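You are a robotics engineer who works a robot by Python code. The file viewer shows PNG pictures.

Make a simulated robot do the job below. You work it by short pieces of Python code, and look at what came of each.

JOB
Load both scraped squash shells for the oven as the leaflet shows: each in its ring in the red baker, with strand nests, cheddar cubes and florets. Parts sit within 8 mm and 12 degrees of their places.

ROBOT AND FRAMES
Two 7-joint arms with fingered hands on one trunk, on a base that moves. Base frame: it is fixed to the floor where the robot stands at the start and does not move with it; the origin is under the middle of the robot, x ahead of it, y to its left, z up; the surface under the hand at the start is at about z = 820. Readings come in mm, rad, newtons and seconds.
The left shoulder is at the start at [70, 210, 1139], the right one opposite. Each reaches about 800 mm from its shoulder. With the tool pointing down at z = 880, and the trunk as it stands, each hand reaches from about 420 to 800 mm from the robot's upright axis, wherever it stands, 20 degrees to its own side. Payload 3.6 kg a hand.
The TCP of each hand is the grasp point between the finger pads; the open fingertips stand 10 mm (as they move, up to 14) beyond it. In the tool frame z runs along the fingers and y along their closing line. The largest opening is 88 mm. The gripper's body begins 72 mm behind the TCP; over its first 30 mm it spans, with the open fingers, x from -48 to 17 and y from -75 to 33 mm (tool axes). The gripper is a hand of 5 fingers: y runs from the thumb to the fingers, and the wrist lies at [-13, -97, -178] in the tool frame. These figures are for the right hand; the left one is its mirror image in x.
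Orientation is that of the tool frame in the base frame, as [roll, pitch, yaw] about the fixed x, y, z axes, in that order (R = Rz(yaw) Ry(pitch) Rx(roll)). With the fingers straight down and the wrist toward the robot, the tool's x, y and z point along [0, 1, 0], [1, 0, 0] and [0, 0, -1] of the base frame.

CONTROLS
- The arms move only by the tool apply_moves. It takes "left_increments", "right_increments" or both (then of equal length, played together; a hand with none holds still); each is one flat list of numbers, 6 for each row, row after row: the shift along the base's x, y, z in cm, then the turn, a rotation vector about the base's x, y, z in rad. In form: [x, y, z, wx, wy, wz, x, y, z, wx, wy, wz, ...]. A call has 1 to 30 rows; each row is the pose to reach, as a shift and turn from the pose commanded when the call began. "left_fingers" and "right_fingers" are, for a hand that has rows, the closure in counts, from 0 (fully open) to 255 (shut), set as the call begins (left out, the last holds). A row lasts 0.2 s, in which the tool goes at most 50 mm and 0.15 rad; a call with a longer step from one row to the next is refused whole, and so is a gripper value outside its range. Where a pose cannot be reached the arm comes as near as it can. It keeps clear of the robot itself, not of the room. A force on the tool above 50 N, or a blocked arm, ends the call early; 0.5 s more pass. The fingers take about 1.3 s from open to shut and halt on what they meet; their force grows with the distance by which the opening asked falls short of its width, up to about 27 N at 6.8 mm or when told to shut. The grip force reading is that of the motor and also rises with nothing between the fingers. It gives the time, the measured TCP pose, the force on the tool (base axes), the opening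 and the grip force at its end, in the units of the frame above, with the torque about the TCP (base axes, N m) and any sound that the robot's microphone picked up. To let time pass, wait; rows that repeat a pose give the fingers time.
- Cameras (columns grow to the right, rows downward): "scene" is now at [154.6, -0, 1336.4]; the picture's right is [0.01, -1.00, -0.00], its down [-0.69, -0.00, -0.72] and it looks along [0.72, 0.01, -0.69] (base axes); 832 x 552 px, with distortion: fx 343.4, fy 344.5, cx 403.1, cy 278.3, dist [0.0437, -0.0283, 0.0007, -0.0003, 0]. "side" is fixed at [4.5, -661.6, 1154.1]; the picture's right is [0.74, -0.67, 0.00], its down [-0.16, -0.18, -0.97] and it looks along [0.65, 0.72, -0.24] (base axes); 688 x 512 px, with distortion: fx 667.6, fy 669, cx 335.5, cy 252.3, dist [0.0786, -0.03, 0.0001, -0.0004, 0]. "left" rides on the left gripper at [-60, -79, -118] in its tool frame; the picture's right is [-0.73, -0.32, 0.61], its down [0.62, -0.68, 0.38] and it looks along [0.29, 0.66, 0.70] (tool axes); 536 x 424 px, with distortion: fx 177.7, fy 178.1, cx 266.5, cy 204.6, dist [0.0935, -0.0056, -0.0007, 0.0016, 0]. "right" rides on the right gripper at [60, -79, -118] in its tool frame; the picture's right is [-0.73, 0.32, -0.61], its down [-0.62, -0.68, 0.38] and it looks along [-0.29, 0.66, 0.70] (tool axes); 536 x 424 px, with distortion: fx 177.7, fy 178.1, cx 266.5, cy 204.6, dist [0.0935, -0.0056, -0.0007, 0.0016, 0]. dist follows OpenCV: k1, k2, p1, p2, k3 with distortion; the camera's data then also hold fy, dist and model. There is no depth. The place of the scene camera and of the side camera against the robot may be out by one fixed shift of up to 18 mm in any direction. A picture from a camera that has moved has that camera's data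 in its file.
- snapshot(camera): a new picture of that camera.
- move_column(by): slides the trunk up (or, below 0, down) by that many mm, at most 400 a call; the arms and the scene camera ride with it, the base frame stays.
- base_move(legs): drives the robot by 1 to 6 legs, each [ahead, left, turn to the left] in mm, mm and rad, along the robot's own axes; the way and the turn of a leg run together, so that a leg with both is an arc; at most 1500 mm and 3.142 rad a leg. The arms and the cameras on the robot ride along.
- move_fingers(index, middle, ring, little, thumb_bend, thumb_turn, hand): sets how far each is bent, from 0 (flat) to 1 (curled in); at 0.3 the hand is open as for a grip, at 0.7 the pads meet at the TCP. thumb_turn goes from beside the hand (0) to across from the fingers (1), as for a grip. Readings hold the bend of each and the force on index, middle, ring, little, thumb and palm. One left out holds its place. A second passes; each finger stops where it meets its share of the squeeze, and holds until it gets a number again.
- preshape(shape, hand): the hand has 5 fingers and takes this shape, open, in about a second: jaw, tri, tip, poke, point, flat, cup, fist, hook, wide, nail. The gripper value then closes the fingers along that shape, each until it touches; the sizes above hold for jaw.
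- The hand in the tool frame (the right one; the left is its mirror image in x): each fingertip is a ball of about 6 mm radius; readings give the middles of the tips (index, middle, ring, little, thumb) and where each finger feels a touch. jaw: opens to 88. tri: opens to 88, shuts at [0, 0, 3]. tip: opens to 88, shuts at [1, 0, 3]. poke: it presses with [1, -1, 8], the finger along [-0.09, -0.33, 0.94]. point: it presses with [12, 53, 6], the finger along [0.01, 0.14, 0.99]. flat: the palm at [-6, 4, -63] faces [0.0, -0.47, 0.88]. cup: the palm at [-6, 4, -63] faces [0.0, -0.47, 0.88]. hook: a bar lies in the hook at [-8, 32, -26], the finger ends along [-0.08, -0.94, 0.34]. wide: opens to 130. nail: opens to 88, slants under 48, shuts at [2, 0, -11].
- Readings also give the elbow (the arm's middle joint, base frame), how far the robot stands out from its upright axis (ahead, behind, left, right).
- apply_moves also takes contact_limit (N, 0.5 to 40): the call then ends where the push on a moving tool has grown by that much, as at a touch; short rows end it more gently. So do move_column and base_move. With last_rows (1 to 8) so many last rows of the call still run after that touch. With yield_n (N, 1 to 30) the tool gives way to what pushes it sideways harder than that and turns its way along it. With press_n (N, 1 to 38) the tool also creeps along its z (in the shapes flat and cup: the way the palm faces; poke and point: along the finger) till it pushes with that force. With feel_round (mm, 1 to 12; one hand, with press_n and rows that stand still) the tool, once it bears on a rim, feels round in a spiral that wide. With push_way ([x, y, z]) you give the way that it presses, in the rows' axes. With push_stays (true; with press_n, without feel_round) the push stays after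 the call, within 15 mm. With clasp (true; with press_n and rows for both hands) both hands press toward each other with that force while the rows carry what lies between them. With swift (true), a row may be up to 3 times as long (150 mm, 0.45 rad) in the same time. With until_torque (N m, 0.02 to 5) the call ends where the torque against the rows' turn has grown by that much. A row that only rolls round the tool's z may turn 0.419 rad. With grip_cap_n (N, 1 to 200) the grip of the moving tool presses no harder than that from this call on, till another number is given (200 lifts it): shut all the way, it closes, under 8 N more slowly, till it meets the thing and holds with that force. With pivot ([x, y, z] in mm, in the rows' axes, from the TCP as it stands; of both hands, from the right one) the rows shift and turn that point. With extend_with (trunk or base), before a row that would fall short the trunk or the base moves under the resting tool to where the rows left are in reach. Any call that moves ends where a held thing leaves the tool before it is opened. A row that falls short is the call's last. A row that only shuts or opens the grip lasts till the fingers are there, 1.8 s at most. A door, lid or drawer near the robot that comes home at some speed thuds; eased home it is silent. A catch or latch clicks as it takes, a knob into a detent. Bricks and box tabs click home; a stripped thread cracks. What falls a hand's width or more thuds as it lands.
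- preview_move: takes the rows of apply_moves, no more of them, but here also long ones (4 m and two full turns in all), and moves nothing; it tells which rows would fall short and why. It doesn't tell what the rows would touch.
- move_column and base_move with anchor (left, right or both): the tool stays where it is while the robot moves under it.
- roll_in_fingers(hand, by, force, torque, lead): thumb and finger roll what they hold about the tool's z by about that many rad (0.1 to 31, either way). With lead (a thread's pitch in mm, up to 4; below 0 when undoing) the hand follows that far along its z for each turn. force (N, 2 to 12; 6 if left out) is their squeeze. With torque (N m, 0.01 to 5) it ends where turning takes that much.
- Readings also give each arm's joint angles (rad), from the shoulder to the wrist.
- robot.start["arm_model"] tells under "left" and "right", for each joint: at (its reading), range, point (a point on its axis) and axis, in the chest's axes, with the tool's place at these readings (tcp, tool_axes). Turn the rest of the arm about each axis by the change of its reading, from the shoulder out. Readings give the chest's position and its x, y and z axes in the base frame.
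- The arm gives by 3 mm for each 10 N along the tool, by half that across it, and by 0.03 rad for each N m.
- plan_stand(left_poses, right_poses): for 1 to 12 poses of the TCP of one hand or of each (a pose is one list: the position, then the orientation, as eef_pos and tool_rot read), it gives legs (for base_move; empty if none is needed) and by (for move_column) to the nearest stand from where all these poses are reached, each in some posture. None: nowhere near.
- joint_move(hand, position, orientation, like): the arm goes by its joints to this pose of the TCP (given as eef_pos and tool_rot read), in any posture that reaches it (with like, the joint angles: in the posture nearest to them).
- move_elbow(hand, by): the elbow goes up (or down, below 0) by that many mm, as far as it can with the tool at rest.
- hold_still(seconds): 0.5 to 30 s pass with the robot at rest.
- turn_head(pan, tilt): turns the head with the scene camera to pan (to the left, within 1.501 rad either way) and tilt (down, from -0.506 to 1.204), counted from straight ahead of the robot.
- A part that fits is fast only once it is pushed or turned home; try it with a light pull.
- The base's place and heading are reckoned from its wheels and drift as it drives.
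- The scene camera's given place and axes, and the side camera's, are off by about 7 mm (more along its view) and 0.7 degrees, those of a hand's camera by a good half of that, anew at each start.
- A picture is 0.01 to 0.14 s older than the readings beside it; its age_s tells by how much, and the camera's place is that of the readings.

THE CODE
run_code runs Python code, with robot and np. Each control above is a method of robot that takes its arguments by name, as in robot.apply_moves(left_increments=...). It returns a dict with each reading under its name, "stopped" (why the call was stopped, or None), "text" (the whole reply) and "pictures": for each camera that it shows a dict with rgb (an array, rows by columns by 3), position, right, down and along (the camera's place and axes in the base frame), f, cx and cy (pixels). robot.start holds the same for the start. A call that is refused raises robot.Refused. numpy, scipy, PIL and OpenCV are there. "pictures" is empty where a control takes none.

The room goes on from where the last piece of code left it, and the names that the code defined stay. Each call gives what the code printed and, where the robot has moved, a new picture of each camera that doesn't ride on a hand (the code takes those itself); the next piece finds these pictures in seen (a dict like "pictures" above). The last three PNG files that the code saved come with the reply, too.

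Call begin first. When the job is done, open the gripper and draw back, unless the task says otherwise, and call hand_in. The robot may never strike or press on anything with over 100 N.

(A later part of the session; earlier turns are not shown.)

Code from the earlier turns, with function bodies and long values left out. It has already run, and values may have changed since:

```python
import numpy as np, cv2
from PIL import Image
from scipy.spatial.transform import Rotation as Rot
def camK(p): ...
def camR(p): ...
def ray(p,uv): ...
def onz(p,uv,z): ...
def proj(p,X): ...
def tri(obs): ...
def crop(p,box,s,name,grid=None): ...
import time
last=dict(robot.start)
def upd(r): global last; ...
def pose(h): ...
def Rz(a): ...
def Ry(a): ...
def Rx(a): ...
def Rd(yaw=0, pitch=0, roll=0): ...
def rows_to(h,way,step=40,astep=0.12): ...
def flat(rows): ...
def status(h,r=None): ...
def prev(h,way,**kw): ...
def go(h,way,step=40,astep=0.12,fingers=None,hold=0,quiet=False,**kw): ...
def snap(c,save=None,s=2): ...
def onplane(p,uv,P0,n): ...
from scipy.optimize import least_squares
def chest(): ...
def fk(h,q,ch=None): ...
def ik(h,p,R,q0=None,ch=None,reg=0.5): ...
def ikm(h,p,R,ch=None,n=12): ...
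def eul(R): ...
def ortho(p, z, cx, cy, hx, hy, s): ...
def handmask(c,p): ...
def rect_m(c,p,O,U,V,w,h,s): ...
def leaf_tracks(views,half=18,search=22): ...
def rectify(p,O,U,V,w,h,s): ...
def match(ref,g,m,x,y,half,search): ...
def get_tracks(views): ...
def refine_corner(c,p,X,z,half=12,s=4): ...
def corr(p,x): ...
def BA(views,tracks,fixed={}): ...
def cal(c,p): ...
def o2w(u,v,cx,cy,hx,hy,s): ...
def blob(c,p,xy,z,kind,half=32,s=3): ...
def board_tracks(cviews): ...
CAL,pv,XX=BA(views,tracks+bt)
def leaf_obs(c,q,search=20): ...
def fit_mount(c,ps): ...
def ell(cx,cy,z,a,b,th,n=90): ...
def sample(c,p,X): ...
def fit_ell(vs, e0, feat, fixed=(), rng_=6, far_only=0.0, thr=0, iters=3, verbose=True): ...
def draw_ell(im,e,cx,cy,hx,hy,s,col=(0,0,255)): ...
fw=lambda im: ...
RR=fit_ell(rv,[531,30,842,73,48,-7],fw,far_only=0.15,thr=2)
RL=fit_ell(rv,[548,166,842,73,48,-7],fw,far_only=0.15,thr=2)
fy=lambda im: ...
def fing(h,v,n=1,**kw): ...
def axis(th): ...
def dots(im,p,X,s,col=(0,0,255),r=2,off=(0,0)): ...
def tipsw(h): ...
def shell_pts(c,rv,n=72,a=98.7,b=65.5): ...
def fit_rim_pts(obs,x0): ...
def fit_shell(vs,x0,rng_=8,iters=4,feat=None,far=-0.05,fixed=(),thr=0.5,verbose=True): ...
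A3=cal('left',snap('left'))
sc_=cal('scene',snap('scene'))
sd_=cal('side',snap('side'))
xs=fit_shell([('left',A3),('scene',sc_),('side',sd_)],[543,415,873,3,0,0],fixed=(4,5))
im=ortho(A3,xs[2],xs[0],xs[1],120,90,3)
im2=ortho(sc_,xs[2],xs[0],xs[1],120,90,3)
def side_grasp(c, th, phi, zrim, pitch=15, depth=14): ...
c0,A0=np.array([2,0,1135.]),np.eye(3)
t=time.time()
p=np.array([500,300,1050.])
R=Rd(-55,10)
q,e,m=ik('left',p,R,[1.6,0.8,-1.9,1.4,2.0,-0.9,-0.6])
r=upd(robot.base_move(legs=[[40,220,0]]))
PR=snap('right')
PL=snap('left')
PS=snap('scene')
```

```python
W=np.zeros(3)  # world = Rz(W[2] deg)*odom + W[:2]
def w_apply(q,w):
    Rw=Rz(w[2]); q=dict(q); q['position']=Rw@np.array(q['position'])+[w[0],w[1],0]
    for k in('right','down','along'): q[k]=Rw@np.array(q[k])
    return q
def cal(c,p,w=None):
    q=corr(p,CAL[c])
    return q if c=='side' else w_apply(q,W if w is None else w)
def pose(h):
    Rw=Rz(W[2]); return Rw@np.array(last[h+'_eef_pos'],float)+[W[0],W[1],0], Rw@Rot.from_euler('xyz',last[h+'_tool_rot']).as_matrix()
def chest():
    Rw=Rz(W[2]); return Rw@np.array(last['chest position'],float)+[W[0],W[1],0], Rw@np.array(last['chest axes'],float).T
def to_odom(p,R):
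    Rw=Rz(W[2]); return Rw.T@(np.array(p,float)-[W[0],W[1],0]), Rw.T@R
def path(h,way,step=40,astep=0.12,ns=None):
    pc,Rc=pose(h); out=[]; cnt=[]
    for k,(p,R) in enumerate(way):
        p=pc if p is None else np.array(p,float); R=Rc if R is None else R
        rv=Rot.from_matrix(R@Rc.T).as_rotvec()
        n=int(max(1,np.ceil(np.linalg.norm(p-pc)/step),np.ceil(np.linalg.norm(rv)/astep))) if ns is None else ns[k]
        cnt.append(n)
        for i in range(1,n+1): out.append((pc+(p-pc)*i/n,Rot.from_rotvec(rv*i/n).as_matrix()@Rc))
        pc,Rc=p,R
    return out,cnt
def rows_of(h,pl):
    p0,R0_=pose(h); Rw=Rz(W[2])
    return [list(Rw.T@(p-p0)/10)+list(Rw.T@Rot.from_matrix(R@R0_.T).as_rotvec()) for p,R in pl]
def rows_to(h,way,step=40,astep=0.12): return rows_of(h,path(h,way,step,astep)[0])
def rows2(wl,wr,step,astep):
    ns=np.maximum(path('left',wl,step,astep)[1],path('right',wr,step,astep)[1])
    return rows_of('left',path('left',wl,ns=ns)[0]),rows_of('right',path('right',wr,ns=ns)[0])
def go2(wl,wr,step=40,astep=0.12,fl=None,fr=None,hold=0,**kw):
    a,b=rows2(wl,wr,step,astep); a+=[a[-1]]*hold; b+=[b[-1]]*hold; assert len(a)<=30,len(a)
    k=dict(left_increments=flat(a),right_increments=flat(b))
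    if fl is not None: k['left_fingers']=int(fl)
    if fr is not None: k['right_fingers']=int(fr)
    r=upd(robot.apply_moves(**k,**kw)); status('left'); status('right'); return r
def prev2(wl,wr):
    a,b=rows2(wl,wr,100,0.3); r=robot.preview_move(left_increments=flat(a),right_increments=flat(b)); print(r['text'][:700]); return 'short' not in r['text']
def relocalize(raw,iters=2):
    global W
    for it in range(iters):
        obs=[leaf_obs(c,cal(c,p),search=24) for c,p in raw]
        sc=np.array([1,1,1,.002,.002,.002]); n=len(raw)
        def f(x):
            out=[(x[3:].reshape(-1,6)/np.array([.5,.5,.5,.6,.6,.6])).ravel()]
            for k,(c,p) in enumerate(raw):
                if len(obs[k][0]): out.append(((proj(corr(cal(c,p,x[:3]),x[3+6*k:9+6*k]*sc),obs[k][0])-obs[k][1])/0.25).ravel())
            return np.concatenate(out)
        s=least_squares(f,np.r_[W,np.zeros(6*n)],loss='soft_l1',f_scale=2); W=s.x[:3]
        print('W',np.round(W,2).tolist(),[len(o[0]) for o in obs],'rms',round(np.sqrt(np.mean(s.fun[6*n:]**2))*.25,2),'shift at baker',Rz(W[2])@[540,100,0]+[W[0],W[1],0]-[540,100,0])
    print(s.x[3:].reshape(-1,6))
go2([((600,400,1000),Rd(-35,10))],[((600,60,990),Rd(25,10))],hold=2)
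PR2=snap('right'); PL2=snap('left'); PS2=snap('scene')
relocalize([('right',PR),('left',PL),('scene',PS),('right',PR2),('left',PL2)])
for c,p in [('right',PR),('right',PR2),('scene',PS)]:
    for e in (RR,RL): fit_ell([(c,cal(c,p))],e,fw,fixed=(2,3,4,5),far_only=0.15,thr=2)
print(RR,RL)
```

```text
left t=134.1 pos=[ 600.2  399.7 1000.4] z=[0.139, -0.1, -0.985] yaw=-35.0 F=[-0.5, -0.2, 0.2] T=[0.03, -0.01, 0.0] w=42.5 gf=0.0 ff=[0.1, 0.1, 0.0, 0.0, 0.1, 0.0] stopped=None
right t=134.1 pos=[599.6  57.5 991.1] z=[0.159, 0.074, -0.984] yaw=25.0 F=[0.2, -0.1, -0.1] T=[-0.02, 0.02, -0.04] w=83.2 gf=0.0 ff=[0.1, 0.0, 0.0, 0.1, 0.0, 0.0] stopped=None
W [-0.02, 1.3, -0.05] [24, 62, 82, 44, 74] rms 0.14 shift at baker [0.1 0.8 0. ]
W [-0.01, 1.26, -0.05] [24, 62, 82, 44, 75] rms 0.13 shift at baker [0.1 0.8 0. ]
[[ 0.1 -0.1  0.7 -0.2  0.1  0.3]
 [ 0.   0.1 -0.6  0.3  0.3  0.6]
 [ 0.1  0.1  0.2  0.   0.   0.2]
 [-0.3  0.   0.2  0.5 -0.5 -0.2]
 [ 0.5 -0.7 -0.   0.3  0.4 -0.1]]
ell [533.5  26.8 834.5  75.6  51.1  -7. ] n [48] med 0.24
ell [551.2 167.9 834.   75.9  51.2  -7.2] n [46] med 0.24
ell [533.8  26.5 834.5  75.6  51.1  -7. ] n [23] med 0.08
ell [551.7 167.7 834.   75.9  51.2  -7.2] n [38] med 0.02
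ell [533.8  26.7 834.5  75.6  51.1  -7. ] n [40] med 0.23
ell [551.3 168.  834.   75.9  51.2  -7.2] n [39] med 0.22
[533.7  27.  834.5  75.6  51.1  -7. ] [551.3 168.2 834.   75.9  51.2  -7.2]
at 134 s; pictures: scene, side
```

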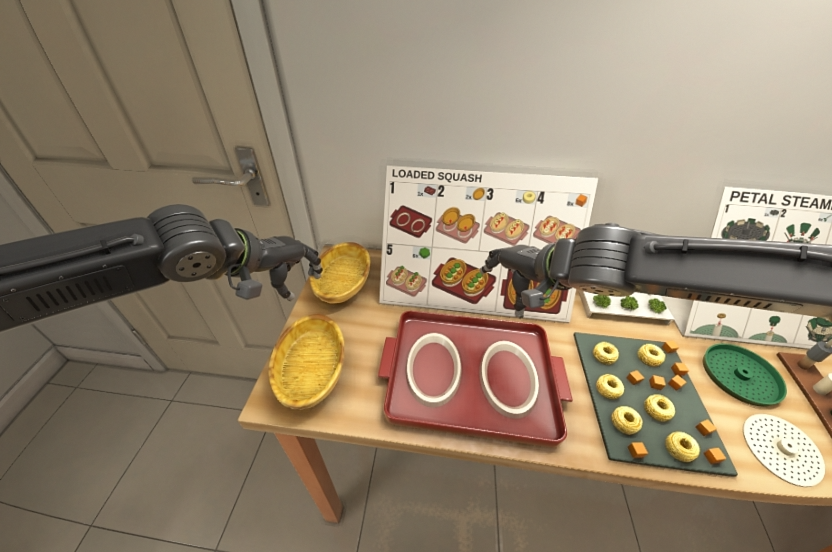

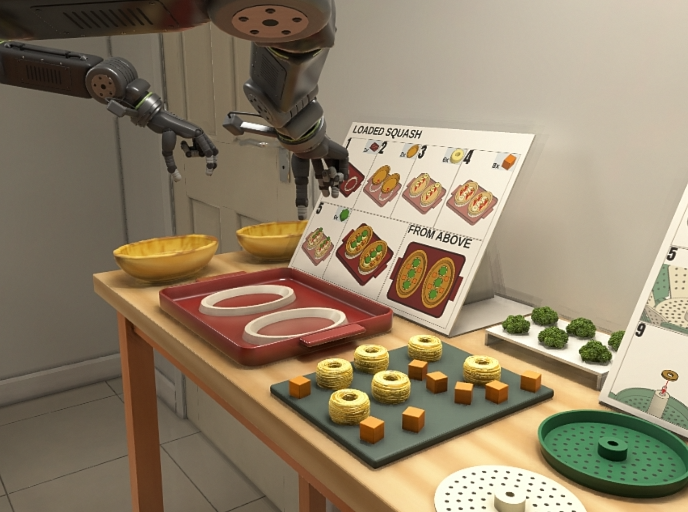

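```python
def fy2(im):
    f=(im[...,1]-im[...,2])/(im[...,1]+im[...,2]+1)*100
    out=np.median(f[:,-8:],axis=1,keepdims=True)
    return np.minimum(f,out+10)
vs=[('left',A3),('left',cal('left',PL2)),('left',cal('left',PL)),('right',cal('right',PR)),('scene',cal('scene',PS)),('scene',sc_),('side',sd_)]
xs=fit_shell(vs,[543.5,402.5,875,3,0,0],fixed=(4,5),feat=fy2,far=-0.15,thr=0.25)
def show_shell(vs,xs,name='a.png',s=2):
    t=[draw_ell(ortho(p,xs[2],xs[0],xs[1],120,90,s),[xs[0],xs[1],xs[2],98.7,65.5,xs[3]],xs[0],xs[1],120,90,s) for c,p in vs]
    Image.fromarray(np.hstack(t)).save(name)
show_shell([vs[0],vs[1],vs[3],vs[4]],xs)
SAx=xs.copy()
def both(c,th,z,phl=90,phr=-90,pitch=12): return side_grasp(np.array(c),th,phl,z,pitch),side_grasp(np.array(c),th,phr,z,pitch)
seq=[both(xs[:2],xs[3],xs[2]+60),both(xs[:2],xs[3],xs[2]),both(xs[:2],xs[3],xs[2]+50),both(RR,-7.1,xs[2]+50),both(RR,-7.1,xs[2]+3)]
prev2([s[0] for s in seq],[s[1] for s in seq])
```

```text
shell [540.9 402.1 877.1   2.6   0.    0. ] n [71, 46, 61, 53, 60, 55, 46] med 1.26
every row is in reach
left fingertips at the last pose, as now bent (base frame): [[530.0, 57.0, 871.0], [544.0, 57.0, 872.0], [563.0, 97.0, 913.0], [572.0, 98.0, 918.0], [543.0, 111.0, 860.0]]
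right fingertips at the last pose, as now bent (base frame): [[526.0, 17.0, 875.0], [540.0, 17.0, 875.0], [545.0, -50.0, 913.0], [554.0, -53.0, 918.0], [521.0, -80.0, 857.0]]
at 134 s; pictures: scene, side, a.png
```

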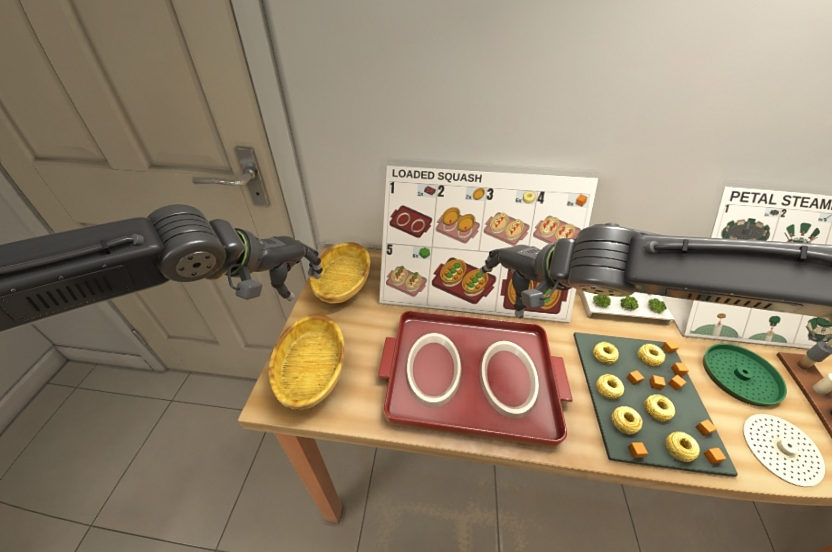

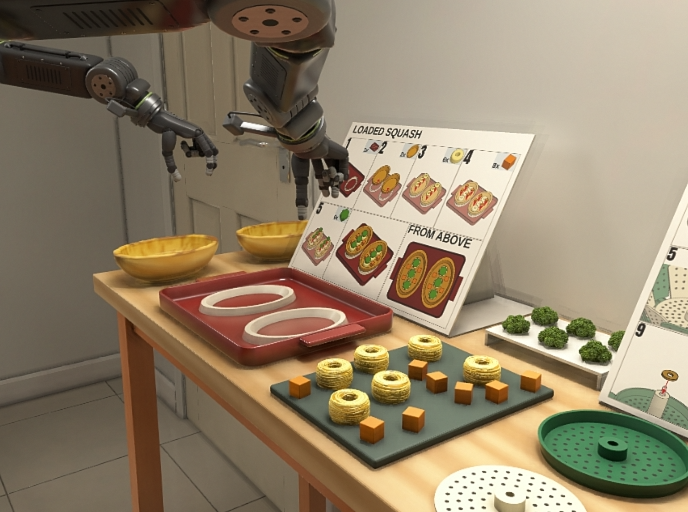

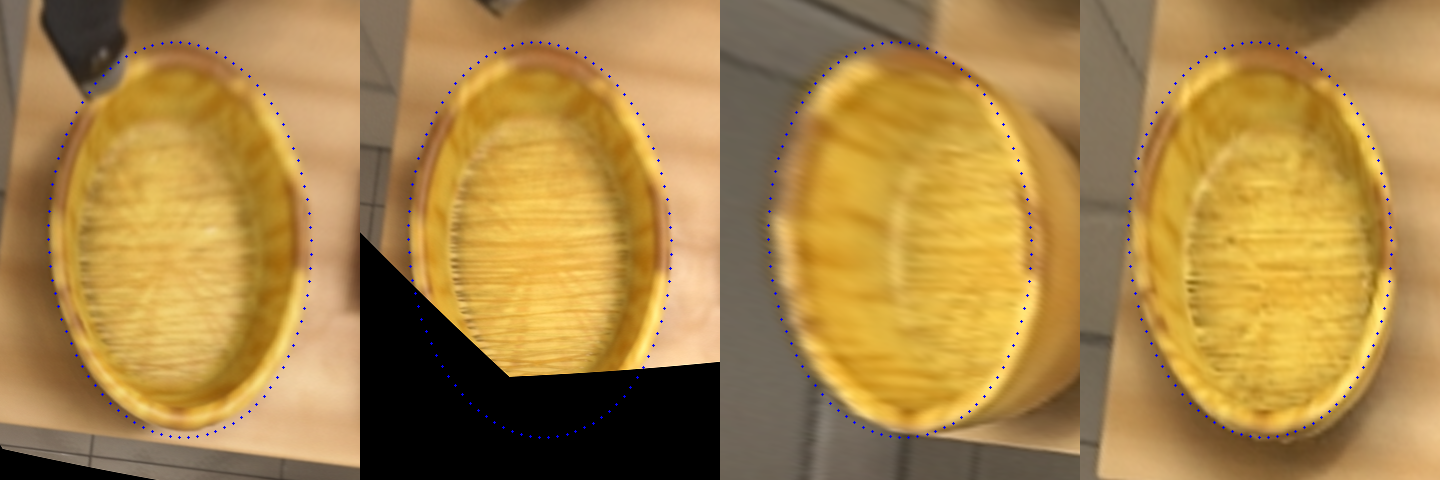

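```python
cA=np.array([541.8,402.3]); thA=2.6; zr=874
l,r_=both(cA,thA,zr+70)
go2([l],[((540,200,980),Rd(70,12)),][:1],step=30,fl=150,fr=150) if False else None
go2([((545,470,990),Rd(-70,12)),l],[((540,220,990),Rd(70,12)),r_],step=30,fl=150,fr=150,hold=1)
print(last['left_joint angles'],last['right_joint angles'])
l,r_=both(cA,thA,zr)
r=go2([l],[r_],step=6,contact_limit=3)
print(l[0],r_[0]); print(tipsw('left')[[0,1,4]],tipsw('right')[[0,1,4]])
Image.fromarray(np.hstack([snap('left')['rgb'],snap('right')['rgb']])).resize((1608,636),Image.BICUBIC).save('a.png')
```

```text
left t=137.4 pos=[537.6 461.5 932. ] z=[0.01, -0.213, -0.977] yaw=-87.5 F=[0.5, 0.8, 0.4] T=[0.01, 0.01, -0.03] w=34.8 gf=0.0 ff=[0.0, 0.0, 0.1, 0.1, 0.0, 0.0] stopped=None
right t=137.4 pos=[545.3 344.1 930.6] z=[-0.015, 0.207, -0.978] yaw=92.6 F=[1.0, 0.8, -0.2] T=[-0.01, 0.02, 0.01] w=36.0 gf=0.1 ff=[0.0, 0.0, 0.0, 0.1, 0.0, 0.1] stopped=None
[1.213, 1.063, -1.485, 1.485, 2.3, -1.052, -1.447] [1.368, 0.222, -1.702, 1.299, 2.061, -0.665, -0.878]
left t=140.7 pos=[540.  461.9 863.7] z=[0.008, -0.205, -0.979] yaw=-87.3 F=[0.0, -0.1, 0.1] T=[-0.03, -0.01, 0.02] w=34.8 gf=0.1 ff=[0.1, 0.0, 0.1, 0.1, 0.0, 0.0] stopped=None
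right t=140.7 pos=[545.5 344.1 863.7] z=[-0.004, 0.205, -0.979] yaw=92.7 F=[0.1, -0.2, -0.1] T=[-0.01, 0.02, 0.02] w=36.0 gf=0.1 ff=[0.1, 0.0, 0.0, 0.0, 0.0, 0.0] stopped=None
[539.1 461.2 862.9] [544.5 343.4 862.9]
[[534.3 435.5 864.6]
 [548.4 439.  866.3]
 [539.1 484.5 855.2]] [[537.5 367.5 865.6]
 [551.5 368.3 864.9]
 [547.  320.7 855.2]]
at 141 s; pictures: scene, side, a.png
```

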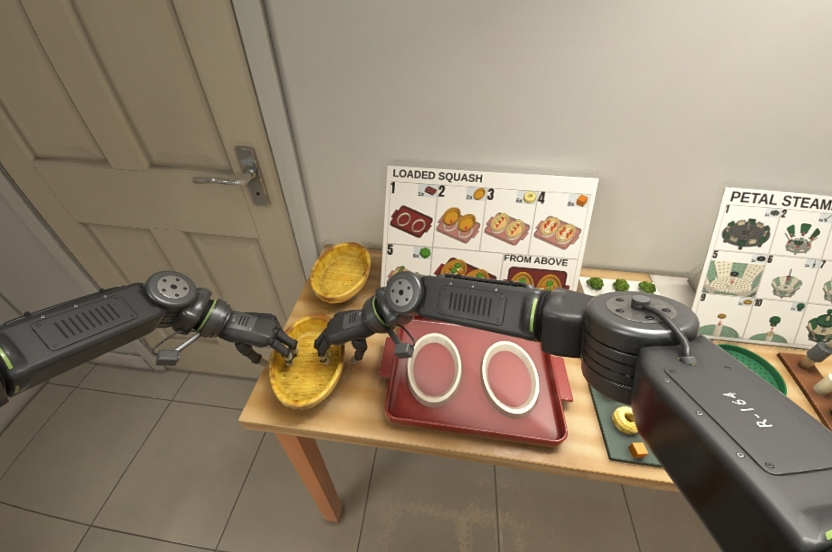

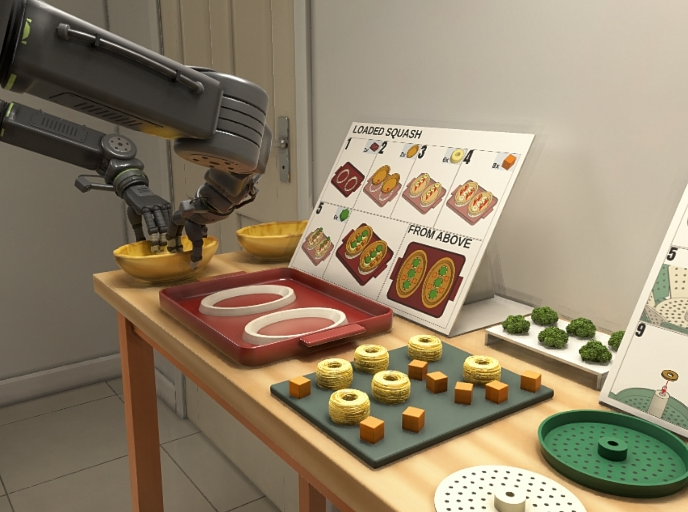

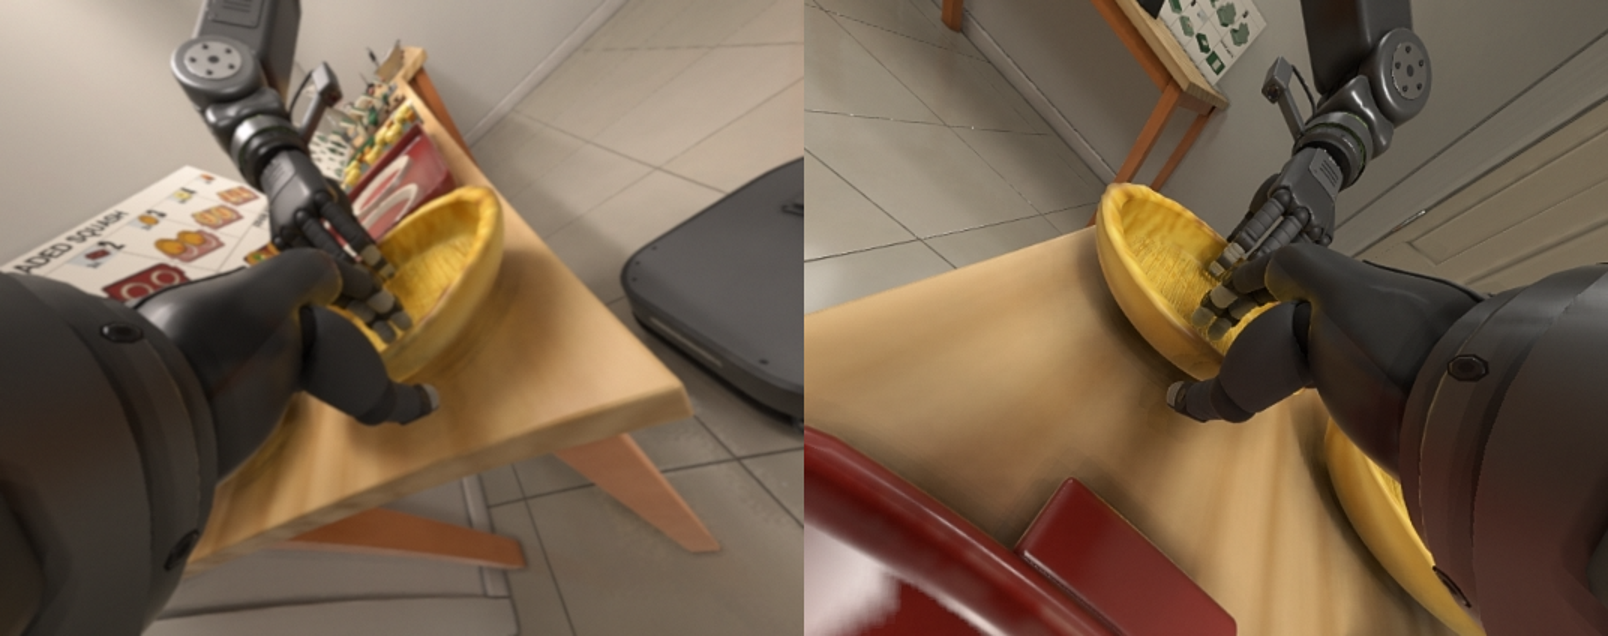

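```python
def rigid(moves,c,step=8,astep=0.03,**kw):
    # moves: list of (shift, yaw deg) from the present pose, about the point c
    ws=[]
    for h in('left','right'):
        p,R=pose(h); c3=np.r_[c[:2],p[2]]
        ws.append([(c3+Rz(a)@(p-c3)+np.array(d,float),Rz(a)@R) for d,a in moves])
    return go2(ws[0],ws[1],step=step,astep=astep,**kw)
def tp():
    for h in('left','right'): print('  ',h,[last[h+'_fingertips'][i] for i in(0,1,4)],last.get(h+'_mean force'))
rigid([((0,0,-2),0)],cA)
rigid([((0,0,0),0)],cA,fl=255,fr=255,grip_cap_n=8,hold=3); tp()
rigid([((0,0,15),0)],cA,step=3,hold=3); tp()
s1=snap('side'); upd(robot.hold_still(seconds=3)); status('left'); status('right'); tp(); s2=snap('side')
crop(np.vstack([s1['rgb'][195:300],s2['rgb'][195:300]]),(60,0,270,210),4,'b.png')
```

```text
left t=141.2 pos=[539.4 460.3 860.8] z=[0.008, -0.205, -0.979] yaw=-87.3 F=[0.0, -0.4, 0.9] T=[-0.01, 0.0, 0.02] w=34.8 gf=0.0 ff=[0.0, 0.1, 0.0, 0.0, 0.0, 0.0] stopped=None
right t=141.2 pos=[545.5 343.8 861.2] z=[-0.004, 0.205, -0.979] yaw=92.7 F=[-0.6, 0.0, -0.5] T=[0.02, 0.04, -0.02] w=36.0 gf=0.1 ff=[0.0, 0.1, 0.0, 0.1, 0.0, 0.0] stopped=None
left t=144.0 pos=[539.3 460.2 861. ] z=[0.009, -0.207, -0.978] yaw=-87.3 F=[0.3, -0.1, 0.6] T=[-0.02, 0.01, -0.01] w=2.8 gf=8.0 ff=[5.7, 3.2, 0.0, 0.0, 8.2, 0.0] stopped=None
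right t=144.0 pos=[545.3 343.7 861.1] z=[-0.005, 0.205, -0.979] yaw=92.8 F=[-0.7, 0.8, 0.0] T=[0.0, 0.0, -0.02] w=2.7 gf=8.3 ff=[3.5, 4.8, 0.1, 0.1, 8.0, 0.1] stopped=None
   left [[-7.6, 9.2, 4.1], [6.5, 8.5, 2.9], [-1.2, -9.4, 3.5]] [0.13, -0.72, 0.1]
   right [[5.3, 8.5, 2.6], [-8.4, 8.0, 4.5], [0.3, -9.4, 2.6]] [-0.09, 0.36, -0.03]
left t=145.9 pos=[540.4 459.9 877.5] z=[0.008, -0.205, -0.979] yaw=-87.3 F=[0.0, 0.0, -1.3] T=[-0.06, 0.06, 0.04] w=2.9 gf=8.0 ff=[5.0, 3.1, 0.0, 0.1, 8.3, 0.0] stopped=None
right t=145.9 pos=[544.9 343.5 876.4] z=[-0.005, 0.205, -0.979] yaw=92.8 F=[-0.1, 1.0, -1.1] T=[-0.01, 0.0, -0.03] w=2.4 gf=7.7 ff=[3.2, 4.7, 0.0, 0.0, 8.2, 0.1] stopped=None
   left [[-6.6, 8.2, 4.1], [6.5, 8.5, 2.9], [-1.2, -9.4, 3.5]] [0.08, -0.02, -1.73]
   right [[5.3, 8.5, 2.6], [-6.7, 6.7, 3.3], [-0.5, -10.1, 2.7]] [-0.63, 0.19, -1.5]
left t=148.9 pos=[540.4 459.9 877.4] z=[0.009, -0.207, -0.978] yaw=-87.3 F=[-0.5, -0.3, -1.1] T=[-0.02, 0.0, -0.01] w=2.9 gf=8.1 ff=[5.0, 3.2, 0.1, 0.0, 8.2, 0.0] stopped=None
right t=148.9 pos=[544.9 343.6 876.3] z=[-0.004, 0.205, -0.979] yaw=92.7 F=[0.7, -0.3, -1.4] T=[0.02, 0.0, 0.01] w=3.4 gf=8.0 ff=[3.4, 4.7, 0.0, 0.0, 8.3, 0.0] stopped=None
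   left [[-6.6, 8.2, 4.1], [6.5, 8.5, 2.9], [-1.2, -9.4, 3.5]] [0.13, -0.22, -1.35]
   right [[7.7, 8.4, 3.0], [-6.7, 6.7, 3.3], [-0.5, -10.1, 2.7]] [0.12, 0.4, -1.51]
at 149 s; pictures: scene, side, b.png
```

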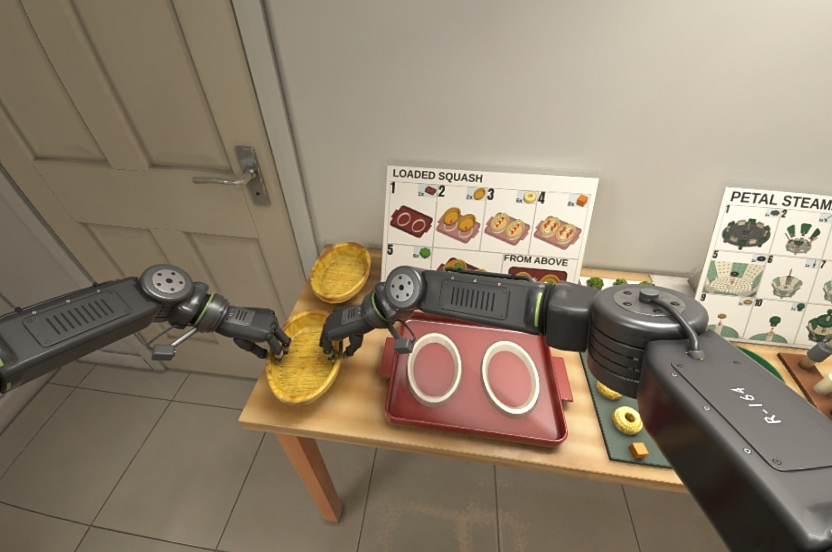

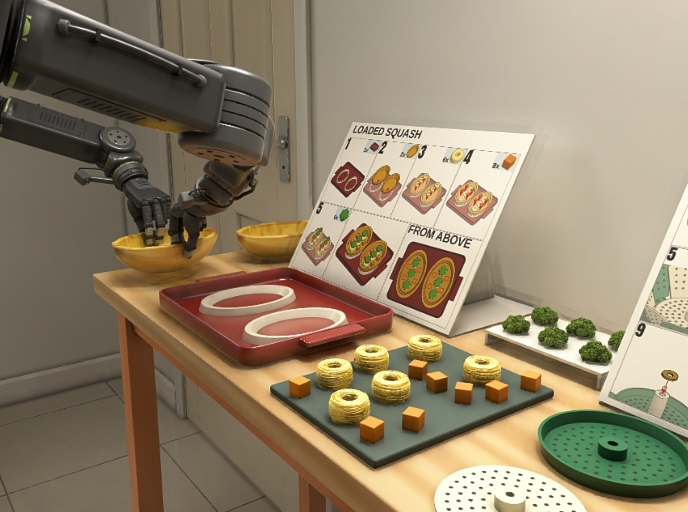

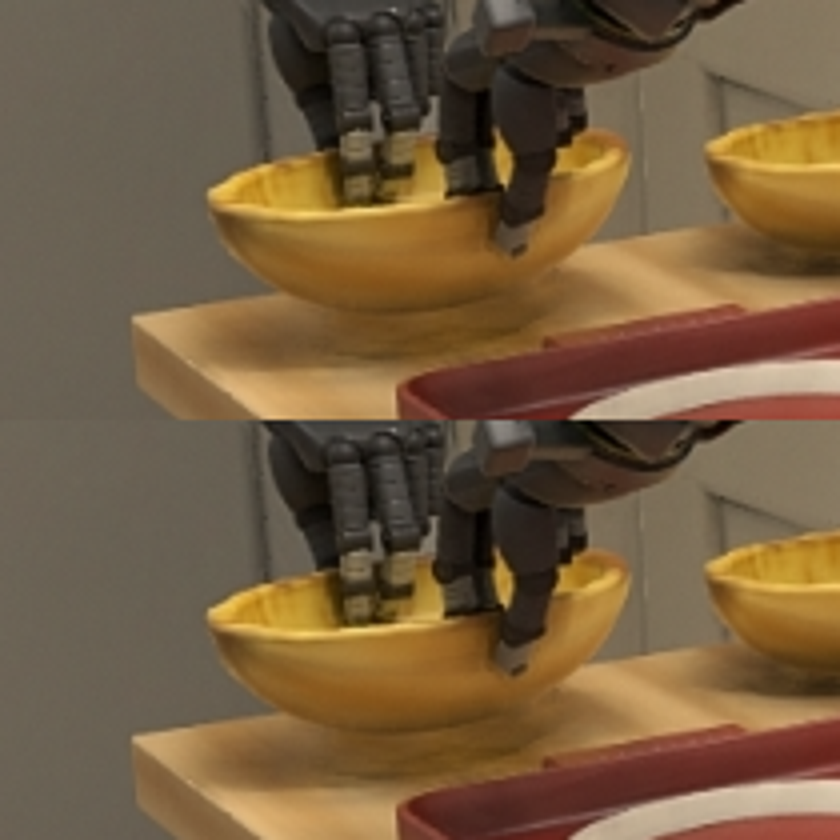

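```python
rigid([((0,0,35),0)],cA,step=5)
d=RR[:2]-cA
rigid([((d[0]*.05,d[1]*.05,0),-.5),((d[0]*.95,d[1]*.95,0),-9.2),((d[0],d[1],0),-9.7)],cA,step=15,hold=1); tp()
rigid([((0,0,-25),0)],RR[:2],step=5,hold=2); tp()
vs=[(c,cal(c,snap(c))) for c in('scene','side','left','right')]
xs=fit_shell(vs,[RR[0],RR[1],874+26,-7.1,0,0],feat=fy2,far=-0.15,thr=0.25)
show_shell(vs,xs)
```

```text
left t=150.8 pos=[541.5 461.3 911.9] z=[0.009, -0.207, -0.978] yaw=-87.3 F=[0.7, -1.6, -1.4] T=[-0.03, -0.01, 0.0] w=2.9 gf=8.4 ff=[5.5, 3.6, 0.1, 0.1, 7.3, 0.1] stopped=None
right t=150.8 pos=[544.1 343.9 912.4] z=[-0.004, 0.205, -0.979] yaw=92.7 F=[-0.4, 2.1, -2.1] T=[-0.01, 0.0, 0.01] w=3.7 gf=8.0 ff=[3.7, 5.5, 0.0, 0.1, 7.6, 0.0] stopped=None
left t=158.1 pos=[541.9  83.6 911.5] z=[-0.026, -0.201, -0.979] yaw=-97.1 F=[0.2, -1.6, -2.3] T=[-0.03, 0.03, 0.05] w=4.9 gf=7.7 ff=[6.6, 2.8, 0.0, 0.1, 8.1, 0.0] stopped=None
right t=158.1 pos=[526.1 -30.6 911.4] z=[0.026, 0.211, -0.977] yaw=83.3 F=[0.9, 1.1, -1.6] T=[-0.02, 0.0, -0.02] w=3.9 gf=7.9 ff=[4.2, 4.8, 0.0, 0.0, 8.0, 0.1] stopped=None
   left [[-8.1, 8.1, 4.4], [6.5, 8.5, 2.9], [-1.2, -9.4, 3.5]] [0.13, -0.22, -1.35]
   right [[7.1, 7.2, 3.7], [-7.9, 6.9, 3.0], [0.0, -9.6, 3.2]] [0.12, 0.4, -1.51]
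left t=159.8 pos=[541.7  84.4 887. ] z=[-0.026, -0.201, -0.979] yaw=-97.1 F=[-0.4, -0.7, -0.3] T=[-0.02, 0.0, 0.01] w=4.9 gf=7.7 ff=[6.0, 2.8, 0.0, 0.1, 8.2, 0.0] stopped=None
right t=159.8 pos=[524.9 -30.  888.3] z=[0.026, 0.211, -0.977] yaw=83.3 F=[-0.1, 1.2, -2.1] T=[0.01, 0.01, 0.05] w=3.7 gf=8.0 ff=[3.7, 4.6, 0.0, 0.0, 8.0, 0.1] stopped=None
   left [[-8.1, 8.1, 4.4], [7.8, 9.9, 2.4], [-1.2, -9.4, 3.5]] [-0.17, -0.69, -1.69]
   right [[7.1, 7.2, 3.7], [-7.9, 6.9, 3.0], [0.0, -9.6, 3.2]] [0.13, 0.72, -1.7]
shell [531.1  25.6 904.7  -5.7  -2.3  -0.5] n [51, 41, 24, 29] med 2.07
at 160 s; pictures: scene, side, a.png
```

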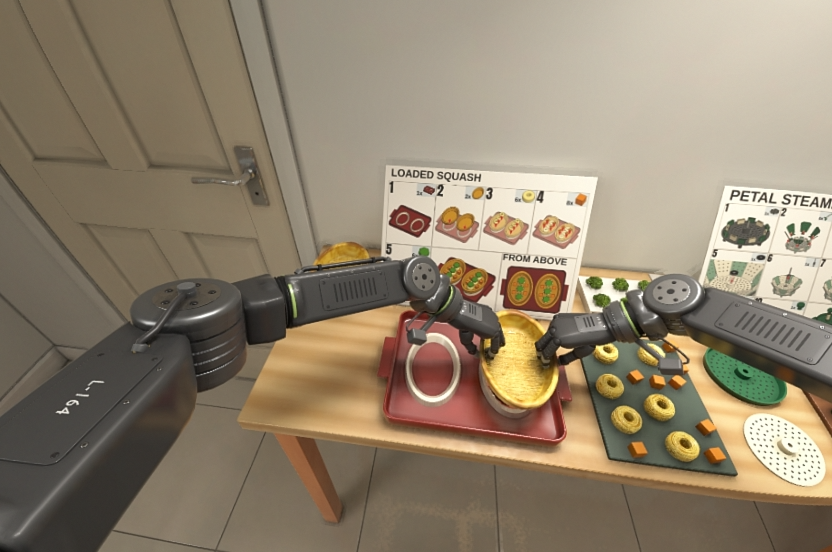

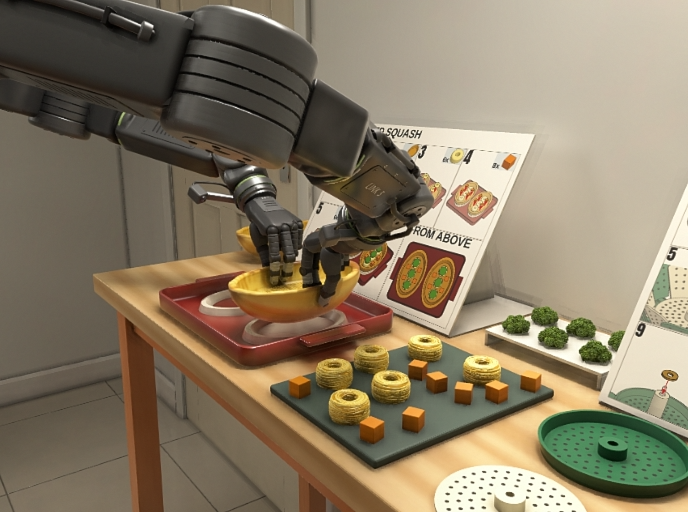

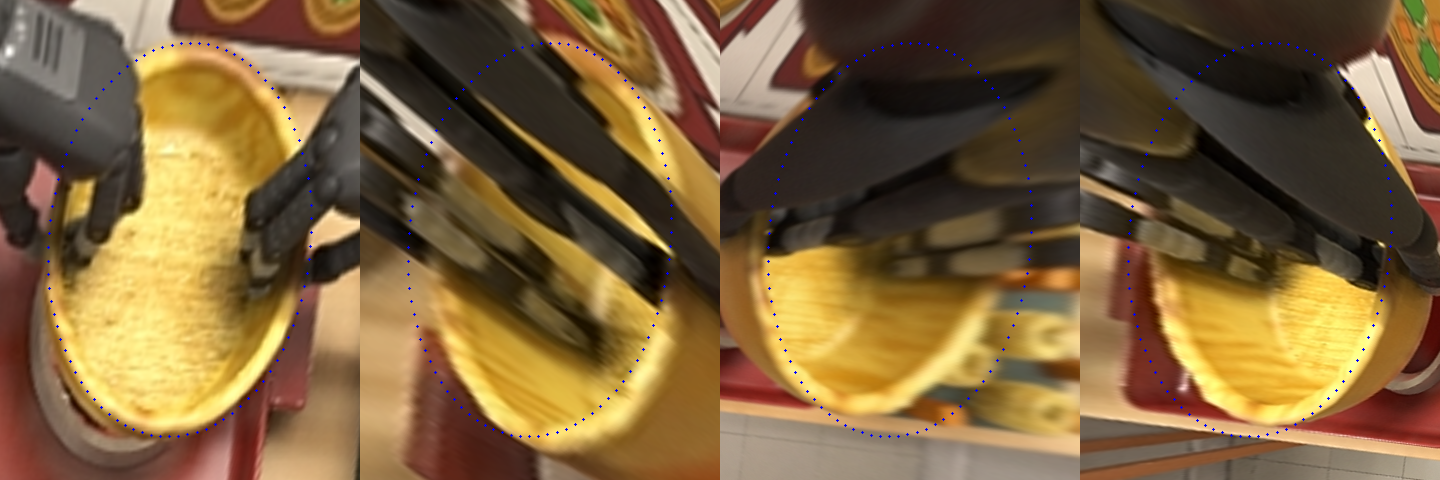

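```python
r=rigid([((0,0,-14),0)],RR[:2],step=4)
r=rigid([((0,0,-14),0)],RR[:2],step=1,contact_limit=2.0)
upd(robot.hold_still(seconds=0.6)); status('left'); status('right'); tp()
crop(snap('side'),(190,230,420,380),5,'b.png')
```

```text
left t=161.1 pos=[542.6  83.6 873.4] z=[-0.026, -0.201, -0.979] yaw=-97.1 F=[0.2, -1.9, -1.2] T=[-0.02, -0.02, 0.02] w=4.9 gf=7.9 ff=[6.2, 2.9, 0.0, 0.1, 8.1, 0.1] stopped=None
right t=161.1 pos=[526.2 -31.3 873.6] z=[0.026, 0.211, -0.977] yaw=83.3 F=[0.4, 0.9, -1.3] T=[0.02, -0.01, -0.01] w=3.7 gf=7.7 ff=[3.7, 4.8, 0.0, 0.1, 7.7, 0.0] stopped=None
left t=163.4 pos=[542.1  83.1 866.9] z=[-0.028, -0.2, -0.979] yaw=-97.1 F=[0.0, -1.3, -0.4] T=[-0.01, 0.0, 0.04] w=4.1 gf=8.0 ff=[6.6, 2.8, 0.0, 0.0, 8.2, 0.0] stopped=stopped in row 9 (right hand): the force on the tool changed by as much as was asked; the commanded pose now lies on the row's line, as far along as the tool got
right t=163.4 pos=[525.5 -30.9 866.4] z=[0.026, 0.211, -0.977] yaw=83.2 F=[-0.4, 0.8, 0.6] T=[0.02, 0.01, -0.01] w=3.7 gf=7.9 ff=[4.1, 4.8, 0.0, 0.0, 8.0, 0.0] stopped=stopped in row 9 (right hand): the force on the tool changed by as much as was asked; the commanded pose now lies on the row's line, as far along as the tool got
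left t=164.0 pos=[542.2  83.1 867.2] z=[-0.026, -0.201, -0.979] yaw=-97.1 F=[0.3, -1.8, -1.6] T=[-0.02, 0.0, 0.0] w=3.4 gf=7.8 ff=[6.1, 2.5, 0.0, 0.0, 8.0, 0.1] stopped=None
right t=164.0 pos=[525.5 -30.9 866.4] z=[0.026, 0.211, -0.977] yaw=83.2 F=[0.0, 0.5, -0.2] T=[0.01, 0.0, 0.0] w=3.7 gf=7.5 ff=[4.0, 4.6, 0.0, 0.0, 8.0, 0.1] stopped=None
   left [[-8.1, 8.1, 4.4], [7.1, 8.5, 3.2], [-0.4, -9.3, 2.2]] [-0.17, -0.89, -0.6]
   right [[7.1, 7.2, 3.7], [-7.9, 6.9, 3.0], [0.0, -9.6, 3.2]] [-0.13, 0.84, 0.3]
at 164 s; pictures: scene, side, b.png
```

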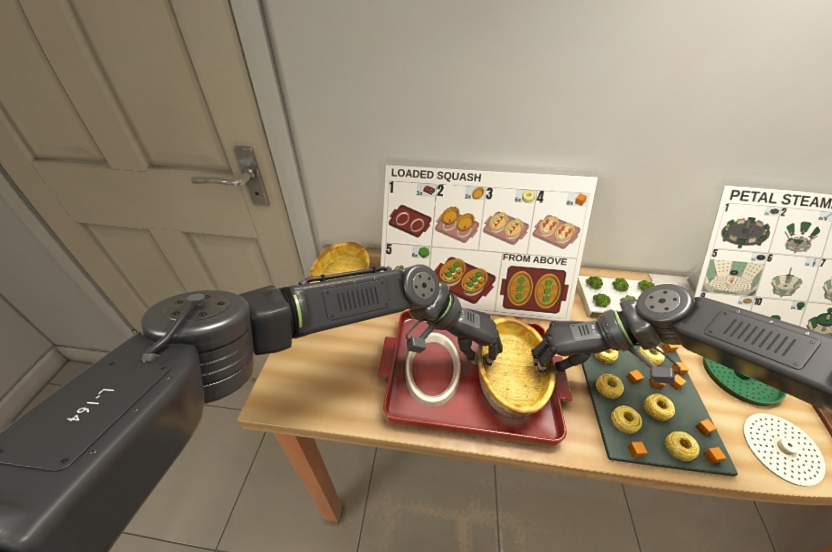

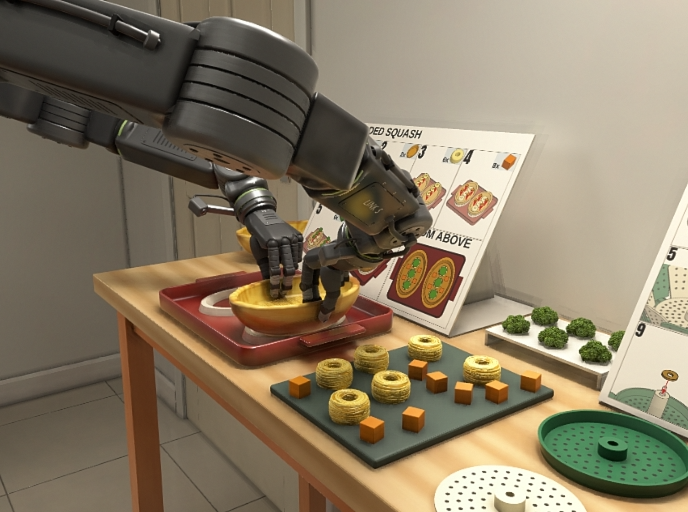

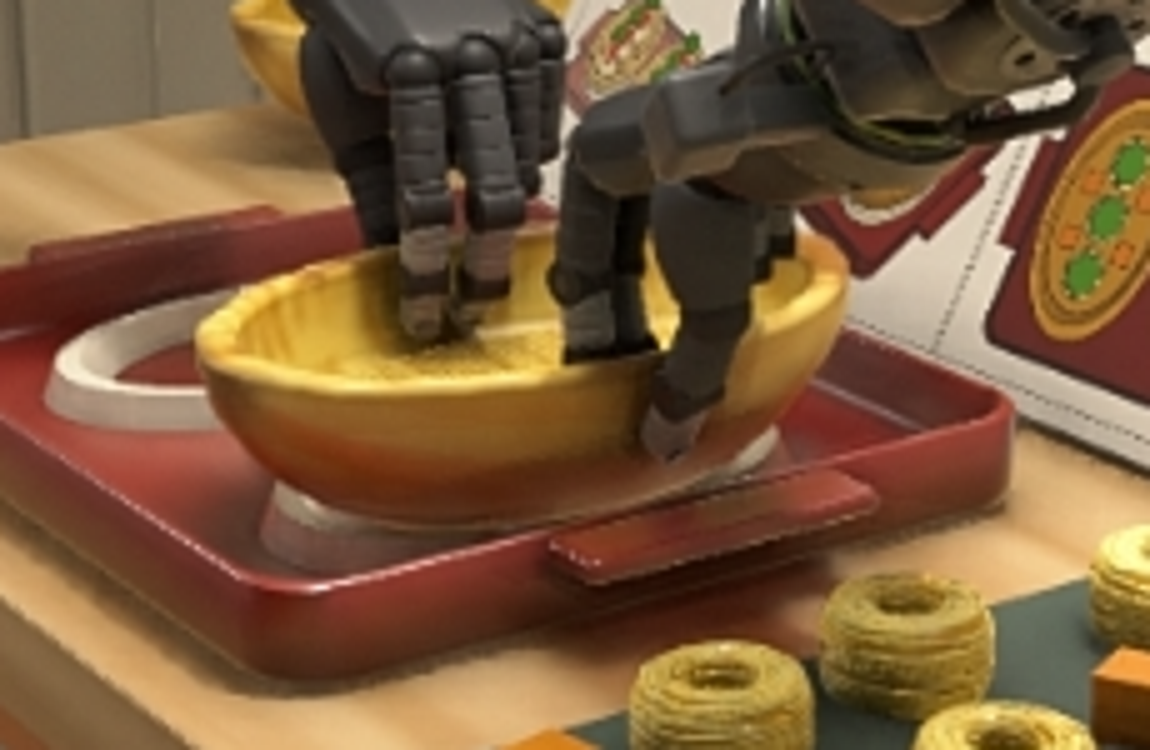

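```python
r=rigid([((0,0,-1),0)],RR[:2],step=1,hold=1)
r=rigid([((0,0,0),0)],RR[:2],fl=180,fr=180,hold=3)
r=rigid([((0,0,40),0)],RR[:2],step=8)
go2([((540,200,1000),Rd(-70,10))],[((560,-70,1000),Rd(45,5))],step=30,hold=2)
vs=[(c,cal(c,snap(c))) for c in('scene','side','left','right')]
def fy3(im):  # yellow against red
    f=(im[...,1]-im[...,2])
    return f
xs=fit_shell(vs,[RR[0],RR[1],878,-7.1,0,0],feat=fy3,far=-0.1,thr=1,rng_=5)
show_shell(vs,xs)
crop(vs[1][1],(190,230,420,380),5,'b.png')
```

```text
left t=164.8 pos=[542.   83.4 866.5] z=[-0.026, -0.201, -0.979] yaw=-97.1 F=[0.0, -0.7, 1.4] T=[0.0, 0.03, 0.03] w=3.4 gf=8.4 ff=[6.6, 3.0, 0.1, 0.0, 8.2, 0.1] stopped=None
right t=164.8 pos=[525.4 -30.7 866.6] z=[0.026, 0.211, -0.977] yaw=83.3 F=[1.1, 1.1, 0.1] T=[0.01, 0.04, -0.01] w=3.7 gf=7.8 ff=[4.0, 4.6, 0.0, 0.0, 7.8, 0.1] stopped=None
left t=166.7 pos=[542.2  85.6 866. ] z=[-0.026, -0.201, -0.979] yaw=-97.1 F=[0.1, -0.4, -0.1] T=[0.0, -0.02, 0.02] w=23.9 gf=0.0 ff=[0.1, 0.0, 0.1, 0.1, 0.1, 0.0] stopped=None
right t=166.7 pos=[525.8 -31.1 866.5] z=[0.027, 0.211, -0.977] yaw=83.2 F=[-0.7, 0.6, 0.1] T=[-0.02, 0.03, 0.0] w=23.4 gf=0.1 ff=[0.1, 0.1, 0.1, 0.0, 0.1, 0.0] stopped=None
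left t=168.3 pos=[541.9  84.5 906.2] z=[-0.026, -0.199, -0.98] yaw=-97.1 F=[0.7, 0.5, 1.0] T=[-0.03, -0.01, -0.01] w=23.9 gf=0.1 ff=[0.0, 0.0, 0.0, 0.0, 0.0, 0.0] stopped=None
right t=168.3 pos=[526.8 -31.5 905.3] z=[0.03, 0.21, -0.977] yaw=82.8 F=[0.2, 0.0, 0.4] T=[0.02, -0.03, -0.01] w=23.4 gf=0.1 ff=[0.1, 0.0, 0.0, 0.0, 0.1, 0.0] stopped=None
left t=170.1 pos=[ 541.2  200.4 1001.3] z=[0.065, -0.171, -0.983] yaw=-69.8 F=[1.0, 1.0, 0.5] T=[-0.02, 0.01, 0.0] w=23.9 gf=0.1 ff=[0.0, 0.0, 0.1, 0.0, 0.1, 0.0] stopped=None
right t=170.1 pos=[ 560.7  -70.  1002.1] z=[0.061, 0.058, -0.996] yaw=44.9 F=[-0.5, -0.3, 0.4] T=[-0.01, 0.0, 0.01] w=23.4 gf=0.1 ff=[0.0, 0.0, 0.0, 0.0, 0.0, 0.0] stopped=None
shell [533.5  25.9 880.8  -7.6  -0.4   0.9] n [54, 45, 47, 59] med 0.85
at 170 s; pictures: scene, side, a.png, b.png
```

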